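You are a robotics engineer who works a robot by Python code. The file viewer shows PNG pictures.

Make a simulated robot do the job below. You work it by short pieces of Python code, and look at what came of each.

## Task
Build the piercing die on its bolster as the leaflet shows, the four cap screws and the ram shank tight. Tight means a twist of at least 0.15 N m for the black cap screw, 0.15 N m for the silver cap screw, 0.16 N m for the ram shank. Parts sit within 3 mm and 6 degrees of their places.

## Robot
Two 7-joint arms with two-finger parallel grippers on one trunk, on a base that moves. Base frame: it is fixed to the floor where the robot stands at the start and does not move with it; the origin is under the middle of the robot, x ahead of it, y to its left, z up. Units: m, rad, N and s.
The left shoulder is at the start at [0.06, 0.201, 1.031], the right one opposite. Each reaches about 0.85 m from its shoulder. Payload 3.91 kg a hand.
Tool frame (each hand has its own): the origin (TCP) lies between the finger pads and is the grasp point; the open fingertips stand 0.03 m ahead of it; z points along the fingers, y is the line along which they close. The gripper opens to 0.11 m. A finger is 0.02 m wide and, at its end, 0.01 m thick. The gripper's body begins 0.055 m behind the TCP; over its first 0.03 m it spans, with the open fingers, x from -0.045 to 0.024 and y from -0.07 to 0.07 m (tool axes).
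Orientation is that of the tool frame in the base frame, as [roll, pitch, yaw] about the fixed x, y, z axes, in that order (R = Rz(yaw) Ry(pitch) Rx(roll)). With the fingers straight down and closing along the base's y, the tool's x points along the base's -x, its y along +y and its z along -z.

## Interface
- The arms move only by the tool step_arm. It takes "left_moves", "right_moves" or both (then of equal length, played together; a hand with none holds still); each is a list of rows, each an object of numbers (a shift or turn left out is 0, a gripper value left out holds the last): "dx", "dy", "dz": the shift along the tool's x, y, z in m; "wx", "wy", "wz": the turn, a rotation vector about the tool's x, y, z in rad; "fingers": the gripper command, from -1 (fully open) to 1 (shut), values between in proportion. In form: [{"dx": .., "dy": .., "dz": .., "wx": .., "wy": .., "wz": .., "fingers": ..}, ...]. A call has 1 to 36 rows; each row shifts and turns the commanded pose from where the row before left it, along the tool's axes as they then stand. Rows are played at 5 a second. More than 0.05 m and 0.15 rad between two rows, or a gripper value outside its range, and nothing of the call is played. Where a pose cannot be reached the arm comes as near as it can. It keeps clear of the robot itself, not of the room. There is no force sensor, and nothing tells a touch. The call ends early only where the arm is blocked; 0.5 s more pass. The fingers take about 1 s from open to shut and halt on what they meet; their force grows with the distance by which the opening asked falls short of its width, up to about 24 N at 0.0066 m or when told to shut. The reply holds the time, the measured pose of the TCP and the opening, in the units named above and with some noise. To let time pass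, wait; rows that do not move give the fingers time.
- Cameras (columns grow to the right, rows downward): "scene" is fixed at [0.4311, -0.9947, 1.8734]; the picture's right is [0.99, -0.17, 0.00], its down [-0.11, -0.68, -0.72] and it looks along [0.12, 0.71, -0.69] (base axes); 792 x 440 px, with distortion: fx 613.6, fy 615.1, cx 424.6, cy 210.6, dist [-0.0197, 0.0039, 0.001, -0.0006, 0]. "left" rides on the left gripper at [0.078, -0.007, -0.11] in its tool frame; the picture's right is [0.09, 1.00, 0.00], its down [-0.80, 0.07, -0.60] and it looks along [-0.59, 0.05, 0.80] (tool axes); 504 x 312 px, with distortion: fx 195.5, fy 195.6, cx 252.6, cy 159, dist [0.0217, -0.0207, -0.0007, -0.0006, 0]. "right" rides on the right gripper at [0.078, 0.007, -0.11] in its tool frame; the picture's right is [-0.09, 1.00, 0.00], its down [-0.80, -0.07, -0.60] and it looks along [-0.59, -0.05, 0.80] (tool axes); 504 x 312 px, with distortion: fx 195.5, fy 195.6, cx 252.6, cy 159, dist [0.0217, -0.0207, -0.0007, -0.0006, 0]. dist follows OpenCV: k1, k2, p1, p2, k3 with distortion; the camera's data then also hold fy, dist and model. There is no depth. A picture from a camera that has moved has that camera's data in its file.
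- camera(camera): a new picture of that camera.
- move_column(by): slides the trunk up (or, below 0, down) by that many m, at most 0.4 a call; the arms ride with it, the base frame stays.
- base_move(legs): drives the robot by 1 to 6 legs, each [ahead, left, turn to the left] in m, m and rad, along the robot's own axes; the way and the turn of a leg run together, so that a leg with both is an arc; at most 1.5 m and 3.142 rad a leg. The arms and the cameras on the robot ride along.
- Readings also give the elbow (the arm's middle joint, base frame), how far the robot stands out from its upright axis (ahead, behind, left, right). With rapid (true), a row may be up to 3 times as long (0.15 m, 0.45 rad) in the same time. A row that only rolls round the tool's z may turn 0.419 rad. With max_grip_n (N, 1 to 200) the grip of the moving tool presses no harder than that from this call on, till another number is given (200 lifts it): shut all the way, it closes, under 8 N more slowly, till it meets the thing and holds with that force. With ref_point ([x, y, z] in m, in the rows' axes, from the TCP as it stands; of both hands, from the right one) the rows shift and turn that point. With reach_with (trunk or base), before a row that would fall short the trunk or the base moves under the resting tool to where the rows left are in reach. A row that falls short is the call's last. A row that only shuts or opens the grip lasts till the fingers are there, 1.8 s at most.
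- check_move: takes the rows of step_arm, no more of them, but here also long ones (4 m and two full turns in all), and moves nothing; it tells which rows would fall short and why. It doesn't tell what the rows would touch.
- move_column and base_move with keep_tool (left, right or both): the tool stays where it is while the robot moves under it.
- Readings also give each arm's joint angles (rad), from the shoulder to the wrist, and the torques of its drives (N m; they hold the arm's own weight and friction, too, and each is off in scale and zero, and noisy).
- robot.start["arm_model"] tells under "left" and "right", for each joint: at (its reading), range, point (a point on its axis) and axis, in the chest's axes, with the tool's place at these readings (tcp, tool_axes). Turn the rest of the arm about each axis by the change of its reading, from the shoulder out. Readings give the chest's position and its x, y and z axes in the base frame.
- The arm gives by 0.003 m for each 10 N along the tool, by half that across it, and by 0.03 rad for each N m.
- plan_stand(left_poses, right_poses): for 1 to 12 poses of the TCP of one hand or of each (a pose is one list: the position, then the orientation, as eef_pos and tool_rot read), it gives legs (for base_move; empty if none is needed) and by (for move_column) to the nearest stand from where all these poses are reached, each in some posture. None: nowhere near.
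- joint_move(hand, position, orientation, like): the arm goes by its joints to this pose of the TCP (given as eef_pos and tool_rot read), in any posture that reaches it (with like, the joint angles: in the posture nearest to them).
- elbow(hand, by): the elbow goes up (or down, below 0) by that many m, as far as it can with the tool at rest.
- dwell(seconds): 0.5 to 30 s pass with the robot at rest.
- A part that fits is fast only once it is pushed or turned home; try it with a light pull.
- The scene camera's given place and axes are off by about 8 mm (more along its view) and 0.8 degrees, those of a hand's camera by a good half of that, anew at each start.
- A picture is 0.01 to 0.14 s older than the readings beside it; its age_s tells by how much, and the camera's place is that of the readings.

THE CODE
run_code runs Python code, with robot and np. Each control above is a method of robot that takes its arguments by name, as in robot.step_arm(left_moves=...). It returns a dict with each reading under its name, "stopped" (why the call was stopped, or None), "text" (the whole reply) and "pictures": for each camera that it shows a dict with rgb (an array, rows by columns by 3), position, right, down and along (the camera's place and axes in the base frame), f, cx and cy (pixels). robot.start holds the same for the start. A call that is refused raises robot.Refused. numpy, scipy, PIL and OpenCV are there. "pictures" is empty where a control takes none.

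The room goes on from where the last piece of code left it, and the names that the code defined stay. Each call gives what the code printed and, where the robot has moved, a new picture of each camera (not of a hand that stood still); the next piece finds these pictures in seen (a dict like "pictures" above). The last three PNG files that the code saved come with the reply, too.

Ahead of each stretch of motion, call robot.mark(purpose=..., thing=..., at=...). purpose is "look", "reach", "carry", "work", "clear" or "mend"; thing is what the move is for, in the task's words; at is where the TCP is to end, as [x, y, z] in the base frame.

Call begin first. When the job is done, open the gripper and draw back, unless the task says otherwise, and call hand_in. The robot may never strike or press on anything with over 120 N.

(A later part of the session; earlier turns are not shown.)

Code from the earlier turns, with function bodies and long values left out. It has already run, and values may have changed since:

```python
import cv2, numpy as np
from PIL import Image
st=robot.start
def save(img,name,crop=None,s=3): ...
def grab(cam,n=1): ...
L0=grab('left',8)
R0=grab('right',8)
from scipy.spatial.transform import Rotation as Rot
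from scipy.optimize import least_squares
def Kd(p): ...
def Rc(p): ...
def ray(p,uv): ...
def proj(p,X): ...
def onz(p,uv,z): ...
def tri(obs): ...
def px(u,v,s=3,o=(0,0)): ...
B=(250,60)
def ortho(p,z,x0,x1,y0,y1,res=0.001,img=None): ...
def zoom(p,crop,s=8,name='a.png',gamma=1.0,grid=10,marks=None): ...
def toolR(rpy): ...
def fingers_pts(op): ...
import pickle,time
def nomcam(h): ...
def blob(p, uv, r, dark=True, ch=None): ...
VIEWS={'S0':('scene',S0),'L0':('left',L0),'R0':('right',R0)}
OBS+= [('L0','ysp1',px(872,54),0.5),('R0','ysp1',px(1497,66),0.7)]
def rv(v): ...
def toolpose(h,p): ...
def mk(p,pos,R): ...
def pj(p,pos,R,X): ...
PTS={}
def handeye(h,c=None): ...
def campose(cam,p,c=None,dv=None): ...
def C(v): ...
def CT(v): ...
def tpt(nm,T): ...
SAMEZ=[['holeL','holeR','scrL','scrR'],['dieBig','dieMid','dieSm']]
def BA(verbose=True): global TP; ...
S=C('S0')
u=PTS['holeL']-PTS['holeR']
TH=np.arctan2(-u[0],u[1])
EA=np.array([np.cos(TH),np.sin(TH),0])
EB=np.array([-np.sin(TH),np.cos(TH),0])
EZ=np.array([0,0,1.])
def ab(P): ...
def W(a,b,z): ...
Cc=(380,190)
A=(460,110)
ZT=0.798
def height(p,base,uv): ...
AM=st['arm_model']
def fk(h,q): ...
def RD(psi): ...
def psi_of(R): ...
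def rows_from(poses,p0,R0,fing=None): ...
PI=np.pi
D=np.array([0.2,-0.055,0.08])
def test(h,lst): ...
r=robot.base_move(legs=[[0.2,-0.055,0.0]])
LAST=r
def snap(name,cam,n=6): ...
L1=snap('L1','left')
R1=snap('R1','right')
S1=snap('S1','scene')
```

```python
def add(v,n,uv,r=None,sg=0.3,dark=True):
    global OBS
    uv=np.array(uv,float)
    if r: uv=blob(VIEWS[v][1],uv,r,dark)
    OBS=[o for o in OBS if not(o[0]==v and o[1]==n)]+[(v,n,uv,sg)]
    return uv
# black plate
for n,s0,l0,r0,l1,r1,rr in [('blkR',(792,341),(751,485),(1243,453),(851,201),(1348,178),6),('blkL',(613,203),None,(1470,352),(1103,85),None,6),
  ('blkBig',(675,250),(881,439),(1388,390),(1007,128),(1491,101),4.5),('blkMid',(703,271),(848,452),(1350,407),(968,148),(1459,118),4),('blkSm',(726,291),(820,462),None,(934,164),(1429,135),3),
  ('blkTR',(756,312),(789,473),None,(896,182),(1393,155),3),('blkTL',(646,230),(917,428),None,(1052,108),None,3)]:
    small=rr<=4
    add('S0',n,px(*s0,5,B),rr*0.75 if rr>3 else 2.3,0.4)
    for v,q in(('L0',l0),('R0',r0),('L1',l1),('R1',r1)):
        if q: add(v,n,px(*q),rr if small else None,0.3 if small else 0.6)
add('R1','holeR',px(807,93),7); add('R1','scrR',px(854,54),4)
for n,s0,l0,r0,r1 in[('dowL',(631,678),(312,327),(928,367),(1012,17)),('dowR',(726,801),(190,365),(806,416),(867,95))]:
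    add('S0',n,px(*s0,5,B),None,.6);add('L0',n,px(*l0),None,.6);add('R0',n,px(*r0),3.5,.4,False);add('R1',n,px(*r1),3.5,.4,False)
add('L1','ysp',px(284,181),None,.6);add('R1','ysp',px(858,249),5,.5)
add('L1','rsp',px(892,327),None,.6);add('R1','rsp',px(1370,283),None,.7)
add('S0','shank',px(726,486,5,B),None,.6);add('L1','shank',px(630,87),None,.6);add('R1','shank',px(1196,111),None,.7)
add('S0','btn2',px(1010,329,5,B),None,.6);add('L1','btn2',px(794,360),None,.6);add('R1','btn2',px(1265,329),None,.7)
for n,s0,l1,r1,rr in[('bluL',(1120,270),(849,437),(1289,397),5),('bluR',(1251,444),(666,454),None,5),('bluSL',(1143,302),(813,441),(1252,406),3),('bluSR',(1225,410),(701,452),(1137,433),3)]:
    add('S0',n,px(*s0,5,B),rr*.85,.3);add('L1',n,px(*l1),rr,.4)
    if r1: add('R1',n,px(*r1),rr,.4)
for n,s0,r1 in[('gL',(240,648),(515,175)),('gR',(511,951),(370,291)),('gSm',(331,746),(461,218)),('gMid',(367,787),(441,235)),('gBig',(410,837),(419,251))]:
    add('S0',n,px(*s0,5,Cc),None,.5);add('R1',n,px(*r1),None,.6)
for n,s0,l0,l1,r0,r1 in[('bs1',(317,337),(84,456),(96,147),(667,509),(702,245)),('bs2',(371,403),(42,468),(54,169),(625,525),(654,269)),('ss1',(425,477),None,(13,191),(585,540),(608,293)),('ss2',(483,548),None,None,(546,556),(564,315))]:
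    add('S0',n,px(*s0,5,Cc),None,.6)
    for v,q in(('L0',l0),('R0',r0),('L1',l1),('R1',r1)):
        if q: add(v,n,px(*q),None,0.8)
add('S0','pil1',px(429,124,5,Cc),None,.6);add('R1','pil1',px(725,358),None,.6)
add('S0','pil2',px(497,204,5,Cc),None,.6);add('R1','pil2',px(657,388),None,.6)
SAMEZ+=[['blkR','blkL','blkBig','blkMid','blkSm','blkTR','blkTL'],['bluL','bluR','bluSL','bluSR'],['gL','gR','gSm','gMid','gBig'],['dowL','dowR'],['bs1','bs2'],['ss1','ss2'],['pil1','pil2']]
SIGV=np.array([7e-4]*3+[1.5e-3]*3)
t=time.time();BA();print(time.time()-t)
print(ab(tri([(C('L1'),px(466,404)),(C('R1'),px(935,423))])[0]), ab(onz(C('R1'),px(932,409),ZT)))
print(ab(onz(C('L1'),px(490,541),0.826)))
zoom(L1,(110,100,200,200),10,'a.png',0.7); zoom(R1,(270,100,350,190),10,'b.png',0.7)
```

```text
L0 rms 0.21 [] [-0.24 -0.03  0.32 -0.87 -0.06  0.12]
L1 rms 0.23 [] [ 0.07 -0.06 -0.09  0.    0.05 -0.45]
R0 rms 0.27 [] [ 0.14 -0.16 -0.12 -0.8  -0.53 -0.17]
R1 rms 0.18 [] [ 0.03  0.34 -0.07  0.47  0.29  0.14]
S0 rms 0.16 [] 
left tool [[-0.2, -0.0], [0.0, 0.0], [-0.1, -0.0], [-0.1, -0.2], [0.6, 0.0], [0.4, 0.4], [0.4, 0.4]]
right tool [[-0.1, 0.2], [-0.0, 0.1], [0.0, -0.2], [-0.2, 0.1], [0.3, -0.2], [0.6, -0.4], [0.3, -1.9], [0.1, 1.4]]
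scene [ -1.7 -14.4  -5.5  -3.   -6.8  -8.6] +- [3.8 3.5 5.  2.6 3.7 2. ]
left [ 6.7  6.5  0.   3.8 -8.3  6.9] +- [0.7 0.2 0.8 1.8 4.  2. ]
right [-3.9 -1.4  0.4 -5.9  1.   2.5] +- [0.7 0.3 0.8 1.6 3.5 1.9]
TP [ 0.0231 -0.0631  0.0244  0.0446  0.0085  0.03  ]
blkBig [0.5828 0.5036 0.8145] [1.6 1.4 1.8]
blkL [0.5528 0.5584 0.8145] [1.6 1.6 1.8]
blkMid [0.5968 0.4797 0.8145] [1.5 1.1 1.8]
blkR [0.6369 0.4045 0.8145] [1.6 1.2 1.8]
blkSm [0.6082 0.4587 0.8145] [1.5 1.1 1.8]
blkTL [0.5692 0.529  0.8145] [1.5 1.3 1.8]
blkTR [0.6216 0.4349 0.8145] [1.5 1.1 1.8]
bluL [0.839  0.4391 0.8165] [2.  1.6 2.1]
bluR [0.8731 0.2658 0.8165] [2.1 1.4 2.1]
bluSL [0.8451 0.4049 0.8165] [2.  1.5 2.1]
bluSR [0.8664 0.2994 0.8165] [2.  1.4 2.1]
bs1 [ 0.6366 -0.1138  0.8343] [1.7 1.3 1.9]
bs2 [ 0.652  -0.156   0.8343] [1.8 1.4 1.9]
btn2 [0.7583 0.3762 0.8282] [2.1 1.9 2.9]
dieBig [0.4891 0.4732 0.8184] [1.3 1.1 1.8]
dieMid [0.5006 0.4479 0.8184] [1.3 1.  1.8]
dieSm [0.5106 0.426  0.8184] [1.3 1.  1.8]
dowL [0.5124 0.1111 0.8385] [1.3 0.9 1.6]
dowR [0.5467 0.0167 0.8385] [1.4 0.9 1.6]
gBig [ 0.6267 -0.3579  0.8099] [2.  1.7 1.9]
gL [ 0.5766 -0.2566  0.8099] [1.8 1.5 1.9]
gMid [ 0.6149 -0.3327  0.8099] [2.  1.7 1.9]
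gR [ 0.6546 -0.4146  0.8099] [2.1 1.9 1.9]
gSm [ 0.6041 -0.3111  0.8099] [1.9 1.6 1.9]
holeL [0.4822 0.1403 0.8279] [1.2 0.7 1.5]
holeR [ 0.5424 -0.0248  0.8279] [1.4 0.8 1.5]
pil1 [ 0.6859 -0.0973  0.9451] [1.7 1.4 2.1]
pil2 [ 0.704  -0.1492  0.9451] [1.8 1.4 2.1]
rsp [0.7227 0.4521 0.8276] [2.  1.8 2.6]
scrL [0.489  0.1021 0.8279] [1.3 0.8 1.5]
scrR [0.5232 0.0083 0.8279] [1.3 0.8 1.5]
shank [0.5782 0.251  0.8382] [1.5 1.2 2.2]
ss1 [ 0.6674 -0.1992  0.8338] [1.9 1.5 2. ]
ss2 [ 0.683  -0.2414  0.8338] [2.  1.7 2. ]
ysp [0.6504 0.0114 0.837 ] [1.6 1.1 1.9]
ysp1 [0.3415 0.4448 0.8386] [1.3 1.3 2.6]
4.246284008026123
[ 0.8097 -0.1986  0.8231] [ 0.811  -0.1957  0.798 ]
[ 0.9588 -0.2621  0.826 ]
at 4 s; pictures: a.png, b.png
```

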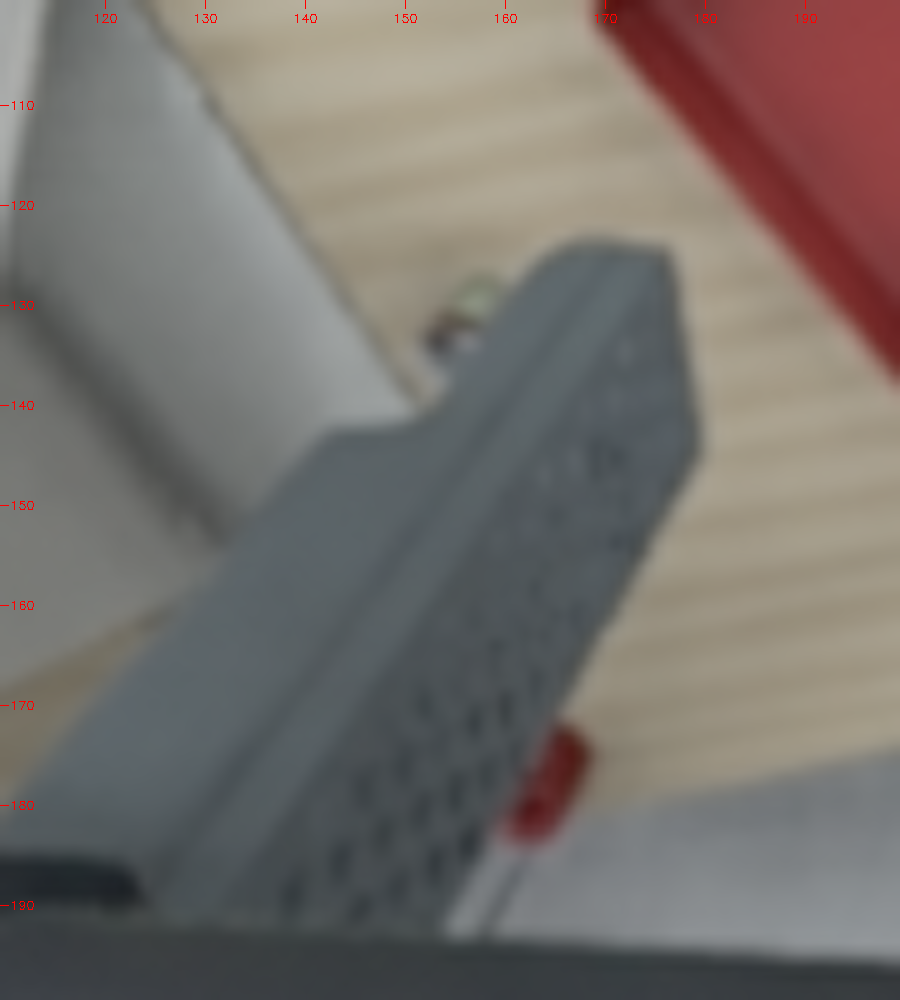

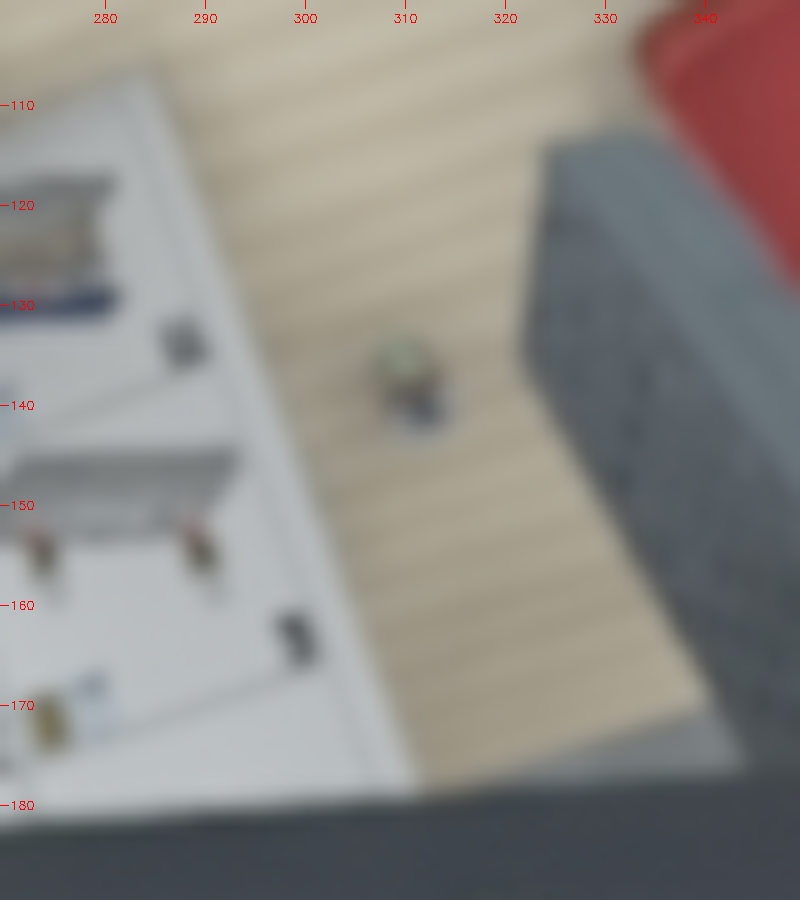

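```python
def planeview(p,O,ex,ey,xr,yr,res=0.00025,gamma=0.7,grid=0.01,name=None,marks=None):
    # rectified view of the plane O + x ex + y ey ; x to the right, y downward
    xs=np.arange(xr[0],xr[1],res); ys=np.arange(yr[0],yr[1],res); X,Y=np.meshgrid(xs,ys)
    P=O+X[...,None]*ex+Y[...,None]*ey
    uv=proj(p,P.reshape(-1,3)).reshape(X.shape+(2,)).astype(np.float32)
    im=cv2.remap(p['f32'],uv[...,0],uv[...,1],cv2.INTER_CUBIC)
    im=np.clip(255*(np.clip(im,0,255)/255)**gamma,0,255).astype(np.uint8).copy()
    if grid:
        for x in np.arange(np.ceil(xr[0]/grid)*grid,xr[1],grid):
            c=int(round((x-xr[0])/res)); cv2.line(im,(c,0),(c,8),(255,0,0),1); cv2.putText(im,'%d'%round(x*1000),(c-12,22),0,0.38,(255,0,0),1)
            for y in np.arange(np.ceil(yr[0]/grid)*grid,yr[1],grid): cv2.circle(im,(c,int(round((y-yr[0])/res))),1,(255,0,0),-1)
        for y in np.arange(np.ceil(yr[0]/grid)*grid,yr[1],grid):
            c=int(round((y-yr[0])/res)); cv2.line(im,(0,c),(8,c),(255,0,0),1); cv2.putText(im,'%d'%round(y*1000),(10,c+4),0,0.38,(255,0,0),1)
    for m in (marks or []):
        c=(int(round((m[0]-xr[0])/res*16)),int(round((m[1]-yr[0])/res*16)))
        cv2.circle(im,c,int(m[2]/res*16),(0,255,0),1,cv2.LINE_AA,4); cv2.circle(im,c,16,(0,255,0),-1,cv2.LINE_AA,4)
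    if name: Image.fromarray(im).save(name)
    return im
VIEWS['S1']=('scene',S1)
t,R=R1['tool']; a=planeview(C('S1'),t,R[:,0],R[:,2],(-0.1,0.13),(-0.25,0.08),0.0004,0.55)
t,R=L0['tool']; b=planeview(C('S0'),t,R[:,0],R[:,2],(-0.1,0.13),(-0.25,0.08),0.0004,0.55)
t,R=R0['tool']; c=planeview(C('S0'),t,R[:,0],R[:,2],(-0.1,0.13),(-0.25,0.08),0.0004,0.55)
Image.fromarray(np.hstack([a,b,c])).save('a.png')
planeview(C('L0'),W(0.62,0.25,0.8184),-EB,-EA,(-0.08,0.08),(-0.05,0.05),0.00015,name='b.png')
planeview(C('L0'),W(0.501,-0.1207,0.828),-EB,-EA,(-0.14,0.14),(-0.08,0.08),0.00025,name='c.png')
```

```text
at 4 s; pictures: a.png, b.png, c.png
```

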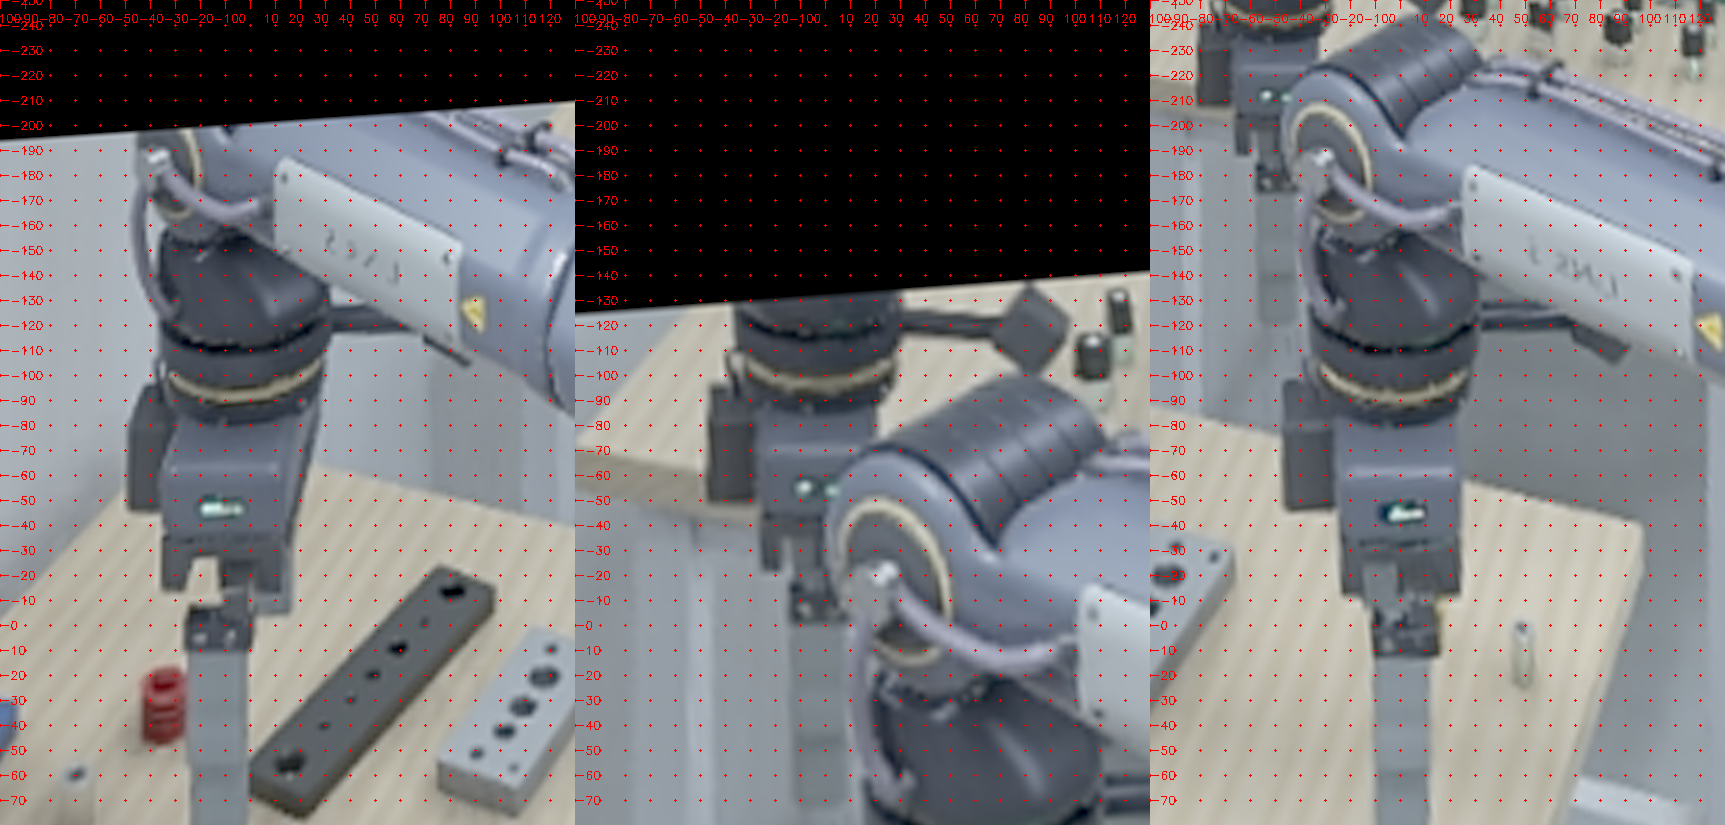

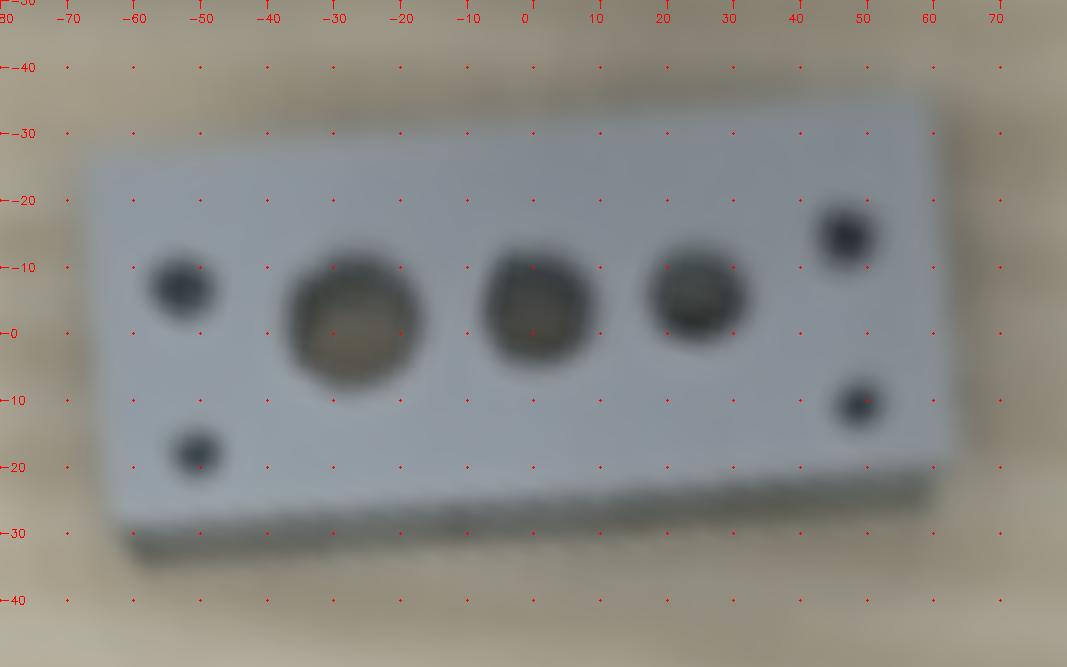

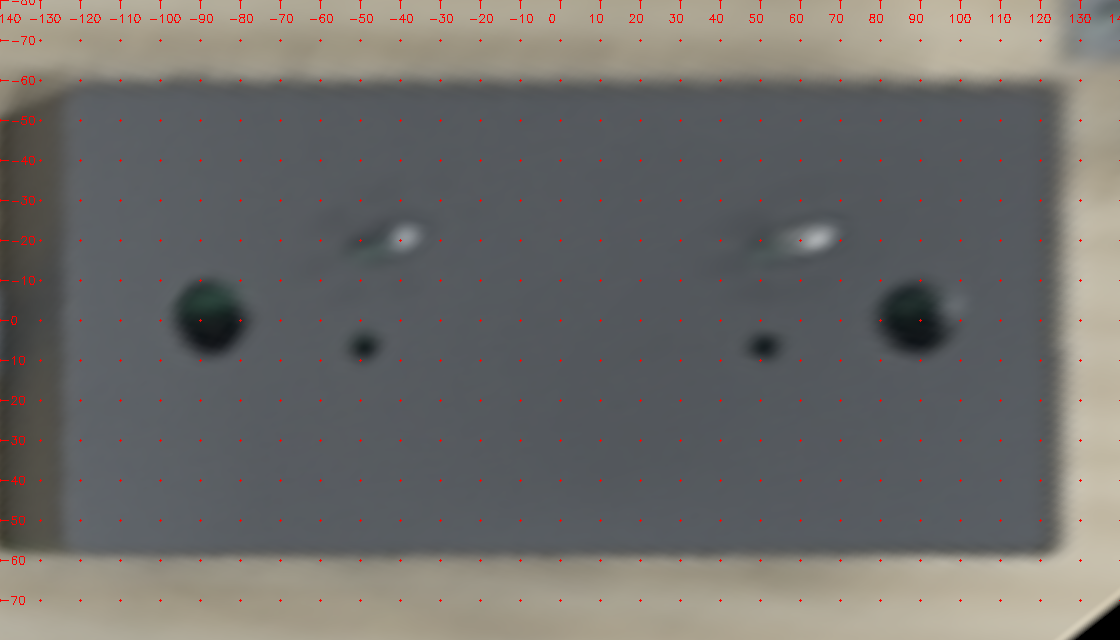

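```python
def RS(s): return RD(s[3])@rv([s[5],s[4],0])
def fcmd(op): return 1-2*op/0.11
def meas(h,r=None):
    p=r['pictures'][h] if (r and h in r.get('pictures',{})) else robot.camera(camera=h)['pictures'][h]
    return toolpose(h,p)
def state_of(t,R,psi0):
    ps=psi_of(R); ps+=2*PI*np.round((psi0-ps)/(2*PI))
    w=Rot.from_matrix(RD(ps).T@R).as_rotvec()
    return np.r_[ab(t),ps+0,w[1],w[0]]
# commanded state: a,b,z,psi,tilt about y,tilt about x,opening
CMD={h:np.r_[state_of(*P['tool'],PI),0.11] for h,P in(('left',L1),('right',R1))}
def wp(s,**k):
    s=s.copy()
    for n,v in k.items():
        key=n[1:] if n[0]=='d' else n
        i={'a':0,'b':1,'z':2,'psi':3,'ty':4,'tx':5,'op':6}[key]
        s[i]=s[i]+v if n[0]=='d' else v
    return s
def plan(s0,wps,v=0.2,w=0.68,blend=0.45,N=None,acc=0.5):
    P=[s0]
    for k in wps: P.append(wp(P[-1],**k))
    P=np.array(P)
    def L(d): return np.sqrt((np.linalg.norm(d[...,:3],axis=-1)/v)**4+(np.linalg.norm(d[...,3:6],axis=-1)/w)**4+1e-30)**.5
    if L(np.diff(P,axis=0)).sum()<1e-5: return np.array([P[-1]]*(N or 1))
    pts=[P[0]]
    for i in range(1,len(P)-1):
        l0=np.linalg.norm((P[i]-P[i-1])[:3])+1e-9;l1=np.linalg.norm((P[i+1]-P[i])[:3])+1e-9; m=blend*min(l0,l1,0.12)
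        A_=P[i]+(P[i-1]-P[i])*m/l0; B_=P[i]+(P[i+1]-P[i])*m/l1
        for t in np.linspace(0,1,15): pts.append((1-t)**2*A_+2*t*(1-t)*P[i]+t*t*B_)
    pts.append(P[-1]); pts=np.array(pts)
    cum=np.r_[0,np.cumsum(L(np.diff(pts,axis=0))+1e-9)]; T=cum[-1]
    ta=min(acc,T); n=max(int(np.ceil((T+ta)/0.2)),2); n=max(n,N or 0)
    tt=np.linspace(0,T+ta,400); vel=np.minimum(1,np.minimum(tt,T+ta-tt)/ta); ss=np.r_[0,np.cumsum((vel[1:]+vel[:-1])/2)]; ss*=T/ss[-1]
    sq=np.interp(np.linspace(0,T+ta,n+1)[1:],tt,ss)
    return np.stack([np.interp(sq,cum,pts[:,j]) for j in range(7)],1)
def torows(h,tr,s0=None):
    s0=CMD[h] if s0 is None else s0
    return rows_from([(W(*s[:3]),RS(s)) for s in tr],W(*s0[:3]),RS(s0),[fcmd(s[6]) for s in tr])
MEAS={}; LOG=[]
def report(r,hs,quiet=False):
    for h in hs:
        MEAS[h]=state_of(*meas(h,r),CMD[h][3])
        if not quiet: print(h,'at',MEAS[h][:4],'err',((MEAS[h]-CMD[h][:6])*1e3).round(1),'op',r[h+'_opening'],'q',np.round(r[h+'_joint angles'],2).tolist(),'tq',r[h+'_joint torques'])
def play(trs,purpose=None,thing=None,quiet=False,check=True,**kw):
    global LAST
    n=max(len(t) for t in trs.values())
    trs={h:np.array(list(t)+[t[-1]]*(n-len(t))) for h,t in trs.items()}
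    if purpose: robot.mark(purpose=purpose,thing=thing,at=W(*list(trs.values())[0][-1][:3]).round(4).tolist())
    k=int(np.ceil(n/36)); cuts=np.linspace(0,n,k+1).round().astype(int)
    for i,j in zip(cuts[:-1],cuts[1:]):
        a={h+'_moves':torows(h,t[i:j]) for h,t in trs.items()}
        if check:
            c=robot.check_move(**a)['text']
            if 'every row is in reach' not in c: raise RuntimeError(c)
        r=robot.step_arm(**a,**kw); LAST=r; LOG.append({k:v for k,v in r.items() if k not in('pictures','text')})
        for h,t in trs.items(): CMD[h]=t[j-1].copy()
        if r['stopped']:
            print('STOPPED',r['stopped']); report(r,trs); raise RuntimeError('stopped')
    report(r,trs,quiet); return r
def go(purpose,thing,left=None,right=None,v=0.2,w=0.68,first=None,blend=0.45,**kw):
    hs=[h for h in(['right','left'] if first=='right' else ['left','right']) if (left if h=='left' else right)]
    ws={'left':left,'right':right}
    return play({h:plan(CMD[h],ws[h],v,w,blend) for h in hs},purpose,thing,**kw)
print(CMD)
r=go('reach','die block',left=[dict(a=0.6232,b=0.252,z=0.97,psi=1.5*PI+0.072,ty=0,tx=0,op=0.085),dict(z=0.895)],
     right=[dict(a=0.559,b=-0.325,z=1.0,psi=2*PI-0.45,ty=0,tx=0,op=0.03)])
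print(r['text']); print(r['pictures'].keys())
L2=snap('L2','left'); R2=snap('R2','right')
save(L2['rgb'],'a.png'); save(R2['rgb'],'b.png')
```

```text
{'left': array([ 0.7059,  0.0956,  1.1705,  2.7924,  0.0062, -0.0004,  0.11  ]), 'right': array([ 0.5272, -0.2612,  1.2195,  2.789 ,  0.004 ,  0.0024,  0.11  ])}
left at [0.6242 0.2517 0.8958 4.78  ] err [ 1.  -0.3  0.8 -4.3  2.3  3.2] op 0.0851 q [0.56, 0.46, -0.43, 1.88, -0.04, 0.54, 1.09] tq [-3.58, -15.04, -0.04, -5.01, -0.01, 0.0, 0.0]
right at [ 0.5574 -0.3254  0.9998  5.8363] err [-1.6 -0.4 -0.2  3.2 10.  -2.2] op 0.0297 q [-0.14, 0.66, 0.39, 1.81, -0.67, 1.0, -2.12] tq [-3.22, -17.95, 2.28, -3.66, -0.1, -0.02, 0.03]
time_s: 9.7
left_eef_pos: [0.4984, 0.4507, 0.8947]
left_tool_rot: [-3.141, -0.001, -1.154]
left_opening: 0.0851
left_joint angles: [0.565, 0.463, -0.428, 1.885, -0.038, 0.543, 1.093]
left_joint torques: [-3.58, -15.04, -0.04, -5.01, -0.01, 0.0, 0.0]
left_elbow: [0.3954, 0.3258, 1.3637]
right_eef_pos: [0.6348, -0.1139, 0.9999]
right_tool_rot: [3.14, -0.007, -0.098]
right_opening: 0.0297
right_joint angles: [-0.143, 0.656, 0.386, 1.806, -0.667, 0.998, -2.124]
right_joint torques: [-3.22, -17.95, 2.28, -3.66, -0.1, -0.02, 0.03]
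right_elbow: [0.47, -0.3216, 1.3723]
left joints allow a turn about the tool's z of: [4.887, -2.793]
right joints allow a turn about the tool's z of: [6.283, -1.047]
trunk travel left (down, up): [-0.555, 0.035]
robot x, y, heading: [0.208, -0.0575, -0.004]
stands out: [0.53, 0.287, 0.566, 0.336]
chest position: [0.2082, -0.0568, 1.1106]
chest axes: [[1.0, 0.0001, -0.0016], [-0.0001, 1.0, -0.0008], [0.0016, 0.0008, 1.0]]
dict_keys([])
at 10 s; pictures: scene, right, left, a.png, b.png
```

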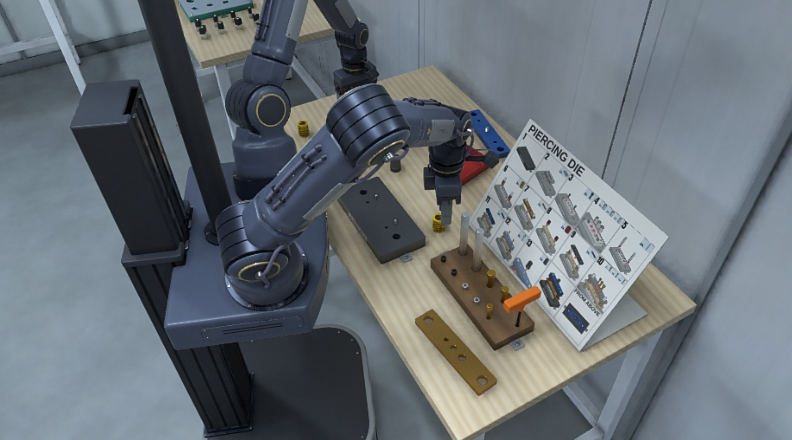

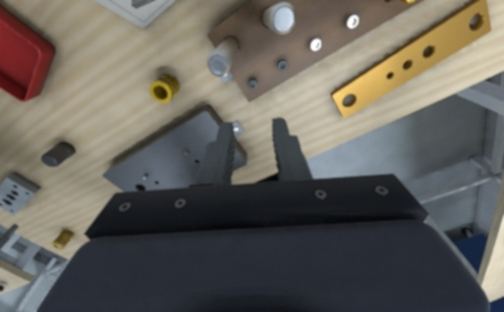

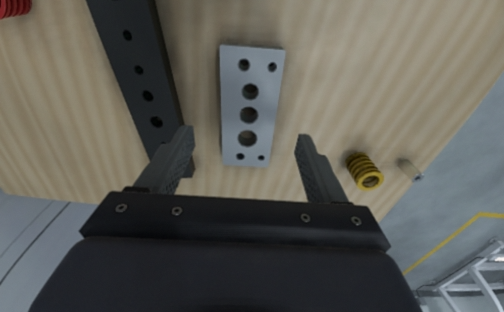

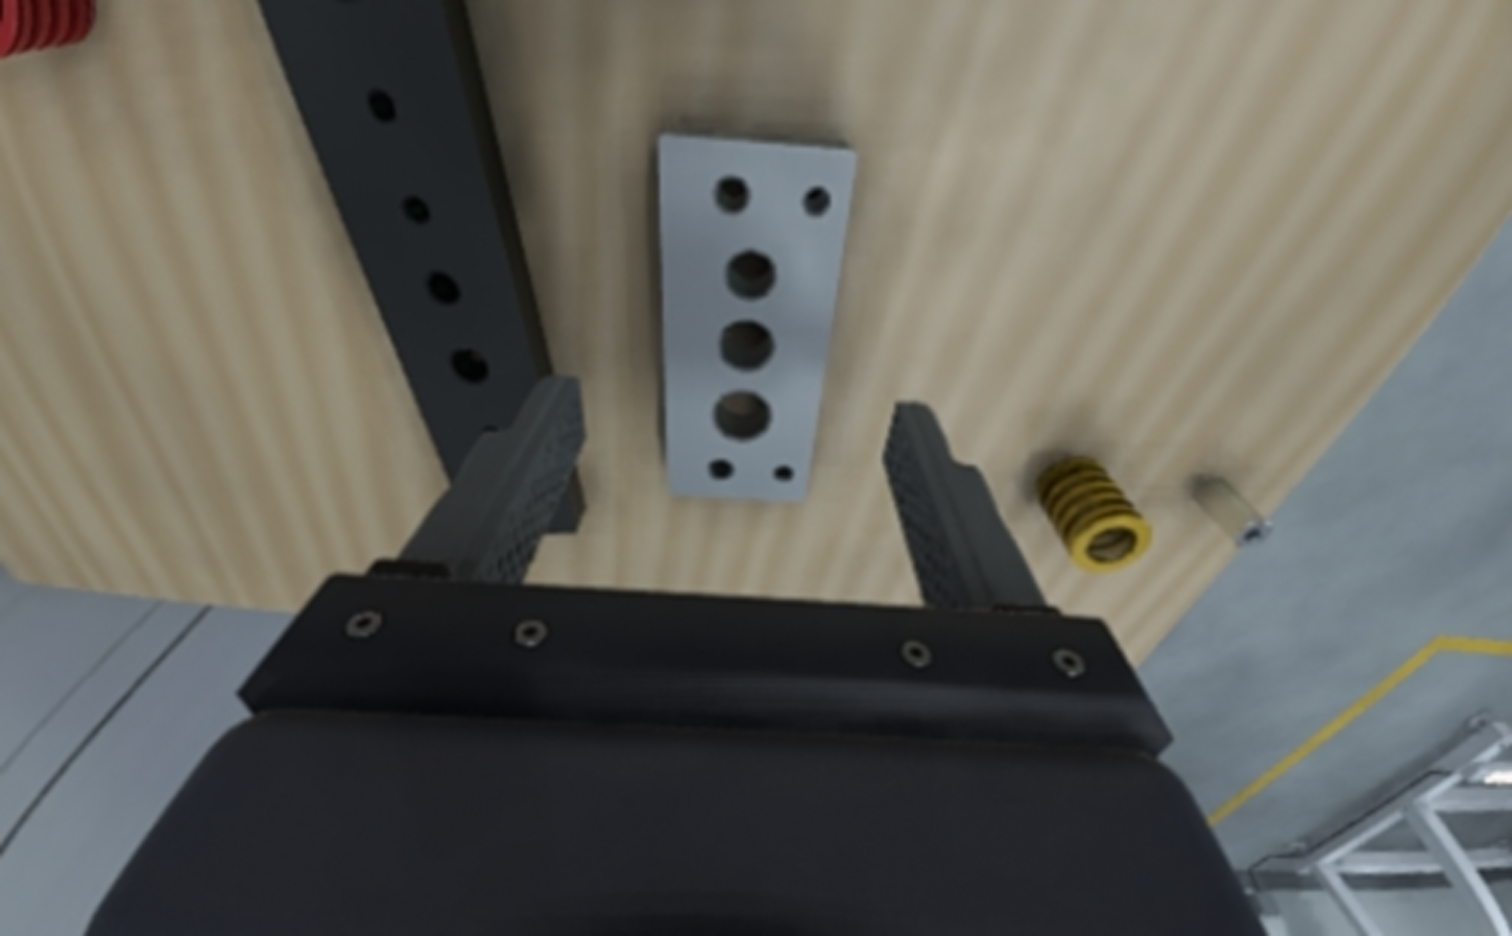

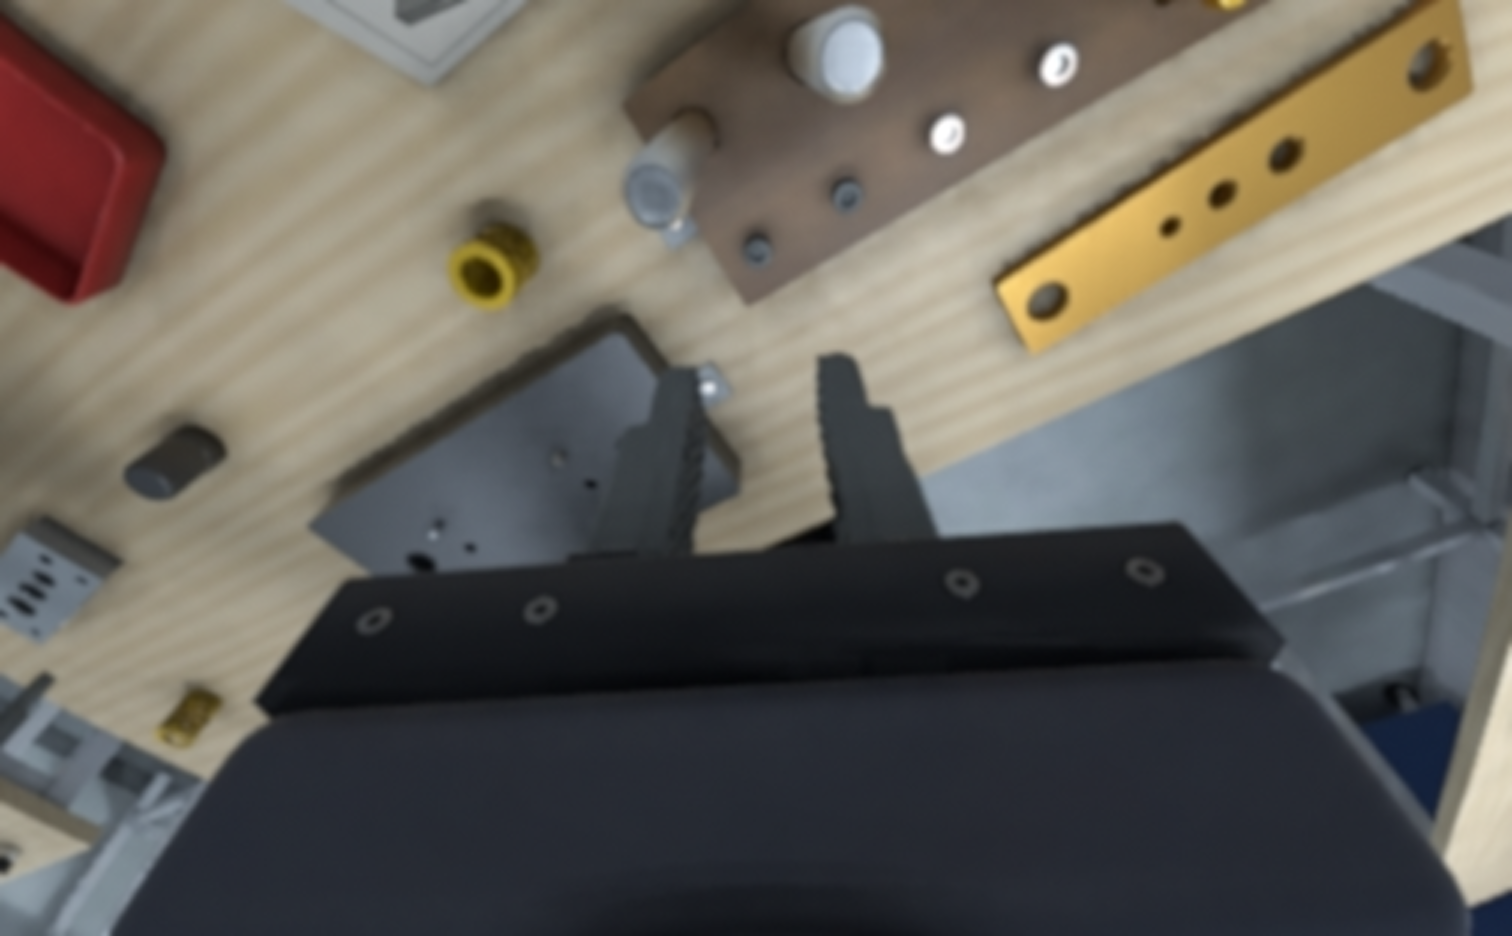

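```python
from scipy.ndimage import map_coordinates, gaussian_filter1d
def circ(p,P,r,sign=1,dr=None,ch=None,ex=None,ey=None,arc=None,fixr=False,it=3):
    # fit a circle of about radius r in the plane through P; sign +1: brighter outside, -1 darker outside, 0 either
    ex=EA if ex is None else ex; ey=EB if ey is None else ey
    img=p['f32']; P=np.array(P,float); dr=dr or max(0.002,0.35*r)
    chans=[img.mean(2) if ch is None else img@np.array(ch,np.float32)] if sign else [img[...,i] for i in range(3)]
    th=np.linspace(0,2*PI,72,endpoint=False) if arc is None else np.concatenate([np.arange(a,b,PI/36) for a,b in np.reshape(arc,(-1,2))])
    for k in range(it):
        rs=r+np.linspace(-dr,dr,61)
        X=P+rs[None,:,None]*(np.cos(th)[:,None,None]*ex+np.sin(th)[:,None,None]*ey)
        uv=proj(p,X.reshape(-1,3))
        gs=[gaussian_filter1d(map_coordinates(g,[uv[:,1],uv[:,0]],order=3,mode='nearest').reshape(len(th),-1),2,axis=1,order=1,mode='nearest') for g in chans]
        g=gs[0]*sign if sign else np.sqrt(sum(q*q for q in gs))
        i=g.argmax(1); ok=(i>1)&(i<59); w=g.max(1); w=np.clip(w/np.median(w),0,1.2)*ok
        pts=np.c_[rs[i]*np.cos(th),rs[i]*np.sin(th)]
        fr=lambda x:w*(np.hypot(*(pts-x[:2]).T)-(r if fixr else x[2]))
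        s=least_squares(fr,[0,0,r],loss='soft_l1',f_scale=1.5e-4,x_scale=1e-3)
        P=P+s.x[0]*ex+s.x[1]*ey; r=r if fixr else s.x[2]; dr=max(dr*0.75,0.0012)
    return P,r,np.sqrt(np.mean(fr(s.x)**2))
def addc(v,n,r,P=None,sg=0.15,show=True,**k):
    P0=PTS[n] if P is None else P; p=C(v)
    Q,rr,e=circ(p,P0,r,**k); add(v,n,proj(p,Q),None,sg)
    if show: print(v,n,'shift',(ab(Q-P0)*1e3).round(2)[:2],'dia %.2f rms %.2f'%(2e3*rr,1e3*e))
    return Q,rr
zb=PTS['dieBig'][2]
for n,a,b in[('dieScrN',0.6345,0.203),('dieDowN',0.6095,0.2012),('dieScrF',0.627,0.3027),('dieDowF',0.602,0.3005)]: PTS[n]=W(a,b,zb)
SAMEZ[1]+=['dieScrN','dieDowN','dieScrF','dieDowF']
DIE={'dieBig':.010,'dieMid':.0087,'dieSm':.0075,'dieScrN':.0045,'dieDowN':.0037,'dieScrF':.0045,'dieDowF':.0037}
for v in('L0','L2'):
    for n,r in DIE.items(): addc(v,n,r,sg=0.15 if v=='L2' else .2)
for n,r in[('blkBig',.0065),('blkMid',.005),('blkSm',.004),('blkTR',.0035)]: addc('L2',n,r,sg=.2)
addc('L2','ysp1',0.0085,ch=[1,1,-1.5],sg=.4)
for n,r in[('gL',.0095),('gR',.0095),('gBig',.007),('gMid',.0055),('gSm',.004)]:
    addc('R2',n,r,ch=[1,0,-.5],sg=.2); addc('R1',n,r,ch=[1,0,-.5],sg=.3)
add('R2','holeL',px(421,563),6,.3); add('R2','scrL',px(471,548),3,.3); add('R2','scrR',px(591,484),3.5,.3)
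addc('R2','ysp',0.0085,ch=[1,1,-1.5],sg=.4)
add('R2','shank',px(150,481),None,.7)
for n in('ss1','ss2'): addc('R2',n,0.006,sign=-1,sg=.25)
addc('R2','pil2',0.0065,sign=-1,sg=.5); add('R2','pil1',px(654,196),None,.6)
add('R2','bs1',px(758,253),None,.5); add('R2','bs2',px(847,198),None,.5)
SIGV=np.array([4e-4]*3+[1.5e-3]*3)
BA()
```

```text
L0 dieBig shift [-0.1  -0.11] dia 20.50 rms 0.19
L0 dieMid shift [-0.25  0.06] dia 17.16 rms 0.27
L0 dieSm shift [-0.09  0.29] dia 14.30 rms 0.25
L0 dieScrN shift [-0.18  0.29] dia 7.89 rms 0.21
L0 dieDowN shift [-0.45  0.16] dia 5.54 rms 0.11
L0 dieScrF shift [-0.43 -0.08] dia 8.74 rms 0.15
L0 dieDowF shift [ 0.02 -0.21] dia 6.25 rms 0.20
L2 dieBig shift [-0.46  2.43] dia 21.01 rms 0.21
L2 dieMid shift [-0.46  2.57] dia 18.34 rms 0.21
L2 dieSm shift [-0.45  2.93] dia 15.51 rms 0.25
L2 dieScrN shift [-0.69  2.86] dia 9.74 rms 0.15
L2 dieDowN shift [-0.68  2.69] dia 7.73 rms 0.16
L2 dieScrF shift [-0.67  2.33] dia 9.26 rms 0.13
L2 dieDowF shift [-0.56  2.72] dia 7.15 rms 0.14
L2 blkBig shift [-0.51  2.72] dia 12.61 rms 0.21
L2 blkMid shift [-1.02  2.68] dia 9.85 rms 0.25
L2 blkSm shift [-0.29  2.77] dia 7.66 rms 0.21
L2 blkTR shift [-0.67  3.11] dia 7.16 rms 0.16
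L2 ysp1 shift [0.34 2.33] dia 18.39 rms 0.19
R2 gL shift [-1.27  0.34] dia 20.04 rms 0.13
R1 gL shift [ 0.39 -0.47] dia 19.16 rms 0.20
R2 gR shift [-1.15  0.26] dia 20.32 rms 0.54
R1 gR shift [0.65 1.64] dia 17.86 rms 0.56
R2 gBig shift [-1.39  0.3 ] dia 14.41 rms 0.29
R1 gBig shift [0.67 0.14] dia 13.53 rms 0.52
R2 gMid shift [-2.15  0.3 ] dia 11.83 rms 0.16
R1 gMid shift [-0.14  0.02] dia 9.63 rms 0.26
R2 gSm shift [-2.08  0.16] dia 8.64 rms 0.09
R1 gSm shift [ 0.04 -0.49] dia 7.59 rms 0.23
R2 ysp shift [-2.44  0.95] dia 17.53 rms 0.23
R2 ss1 shift [-2.25  0.54] dia 13.21 rms 0.09
R2 ss2 shift [-2.27  0.41] dia 13.22 rms 0.14
R2 pil2 shift [-2.24  1.25] dia 13.39 rms 0.12
L0 rms 0.23 [] [-0.15  0.23  0.36 -0.88 -0.02  0.24]
L1 rms 0.23 [] [ 0.1   0.03  0.01 -0.08 -0.36 -0.43]
L2 rms 0.03 [] [-0.02 -0.81 -0.11 -0.67 -0.05 -0.27]
R0 rms 0.27 [] [-0.04  0.01 -0.01 -0.58 -0.38  0.39]
R1 rms 0.17 [] [-0.04  0.25  0.04  0.95  0.19  0.69]
R2 rms 0.39 [('holeL', [-0.3, -2.0])] [ 0.15  0.09 -0.26  0.6  -0.17 -1.41]
S0 rms 0.23 [] 
left tool [[-0.2, 0.1], [0.0, 0.1], [-0.1, -0.1], [-0.2, -0.3], [1.0, 0.4], [-0.2, 0.5], [-0.4, 1.4]]
right tool [[-0.1, 0.3], [-0.1, 0.1], [0.0, -0.2], [-0.1, 0.1], [0.6, -0.2], [0.1, -0.3], [1.0, -0.9], [-0.5, 2.4]]
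scene [ -3.9 -14.6  -2.7  -3.8  -7.2  -8.9] +- [2.9 2.1 4.3 2.1 2.7 1.2]
left [ 7.9  6.5 -0.8  3.3 -8.   7.6] +- [0.6 0.2 0.7 1.3 2.1 1.4]
right [-3.1 -1.1 -0.4 -5.3  1.9  3.5] +- [0.5 0.3 0.7 1.  1.7 1.3]
TP [ 0.0226 -0.0626  0.0251  0.0458  0.009   0.03  ]
blkBig [0.5819 0.5041 0.8149] [0.5 0.7 1.1]
blkL [0.5518 0.5589 0.8149] [0.9 1.3 1.1]
blkMid [0.5956 0.48   0.8148] [0.5 0.6 1.1]
blkR [0.6359 0.4049 0.8148] [0.8 0.9 1.1]
blkSm [0.6075 0.4592 0.8149] [0.5 0.6 1.1]
blkTL [0.5682 0.5295 0.8149] [0.7 0.8 1.1]
blkTR [0.6205 0.4355 0.8149] [0.5 0.5 1.1]
bluL [0.8382 0.4392 0.817 ] [1.1 1.1 1.5]
bluR [0.8723 0.2659 0.817 ] [1.1 1.1 1.5]
bluSL [0.8443 0.405  0.817 ] [1.  1.1 1.5]
bluSR [0.8656 0.2995 0.817 ] [1.  1.  1.5]
bs1 [ 0.6354 -0.1145  0.8347] [0.6 0.7 1.4]
bs2 [ 0.6506 -0.1566  0.8347] [0.6 0.7 1.4]
btn2 [0.7574 0.3764 0.8287] [1.5 1.7 2.5]
dieBig [0.4882 0.4736 0.8186] [0.4 0.5 1. ]
dieDowF [0.4615 0.4892 0.8186] [0.5 0.6 1. ]
dieDowN [0.5024 0.3982 0.8186] [0.4 0.4 1. ]
dieMid [0.4996 0.4484 0.8186] [0.4 0.5 1. ]
dieScrF [0.4842 0.4995 0.8186] [0.5 0.6 1. ]
dieScrN [0.5253 0.4086 0.8186] [0.4 0.4 1. ]
dieSm [0.5096 0.4267 0.8186] [0.4 0.5 1. ]
dowL [0.5112 0.1113 0.839 ] [0.6 0.6 1.2]
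dowR [0.5455 0.0168 0.839 ] [0.6 0.6 1.2]
gBig [ 0.6259 -0.358   0.8101] [0.6 0.8 1.2]
gL [ 0.576  -0.2566  0.8101] [0.6 0.6 1.2]
gMid [ 0.6135 -0.333   0.8101] [0.6 0.8 1.2]
gR [ 0.6539 -0.4145  0.8101] [0.7 1.  1.2]
gSm [ 0.6029 -0.3115  0.8101] [0.6 0.7 1.2]
holeL [0.4806 0.1404 0.8284] [0.5 0.5 1. ]
holeR [ 0.5411 -0.0247  0.8284] [0.5 0.5 1. ]
pil1 [ 0.6837 -0.0968  0.9465] [0.6 0.6 1.5]
pil2 [ 0.7025 -0.149   0.9465] [0.5 0.5 1.5]
rsp [0.7218 0.4524 0.8279] [1.3 1.5 2.1]
scrL [0.4879 0.1024 0.8284] [0.4 0.5 1. ]
scrR [0.5219 0.0085 0.8284] [0.4 0.4 1. ]
shank [0.5773 0.2514 0.8377] [0.7 1.  1.6]
ss1 [ 0.6662 -0.1994  0.8345] [0.5 0.6 1.4]
ss2 [ 0.6817 -0.2417  0.8345] [0.6 0.7 1.4]
ysp [0.6492 0.0115 0.8375] [0.5 0.6 1.3]
ysp1 [0.3404 0.4456 0.8385] [0.7 0.6 1.2]
at 10 s; pictures: none, as the robot has not moved
```

```python
sN,sF,dN,dF=[ab(PTS[n]) for n in('dieScrN','dieScrF','dieDowN','dieDowF')]
ax=(sN-sF+dN-dF)[:2]; yawb=np.arctan2(ax[1],ax[0])%(2*PI); ax/=np.linalg.norm(ax)
cen=((sN+sF)/2*18+(dN+dF)/2*7)/25
print(cen,yawb-1.5*PI,np.linalg.norm(sN-sF),np.linalg.norm(dN-dF),np.linalg.norm(sN-dN),np.linalg.norm(sF-dF))
def rebase(h,idx=range(6),k=1.0):
    for i in idx: CMD[h][i]+=k*(MEAS[h][i]-CMD[h][i])
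rebase('left')
r=go('reach','die block',left=[dict(a=cen[0],b=cen[1],z=0.8345,psi=yawb,ty=0,tx=0,op=0.075)],v=0.1)
def grip(h,op=0.0,purpose=None,thing=None,n=1,**kw):
    s=wp(CMD[h],op=op); return play({h:np.array([s]*n)},purpose,thing,check=False,**kw)
r=grip('left',0)
L3=snap('L3','left'); save(L3['rgb'],'a.png')
```

```text
[0.6228 0.2531 0.8186] 0.07369082624490986 0.09973211838198753 0.09972220562710597 0.02516450948871733 0.024969004306759166
left at [0.6216 0.2513 0.8321 4.7869] err [-1.2 -1.8 -2.4  0.8  7.1 -5.9] op 0.0747 q [0.66, 0.63, -0.37, 1.86, 0.02, 0.41, 1.05] tq [-3.25, -16.52, -0.04, -4.29, 0.03, 0.05, -0.05]
left at [0.622  0.2527 0.832  4.7884] err [-0.8 -0.4 -2.5  2.3  5.6  0.9] op 0.0562 q [0.66, 0.63, -0.37, 1.86, 0.02, 0.39, 1.04] tq [-3.4, -16.13, -0.54, -3.97, -0.15, 0.39, -0.04]
at 13 s; pictures: scene, left, a.png
```

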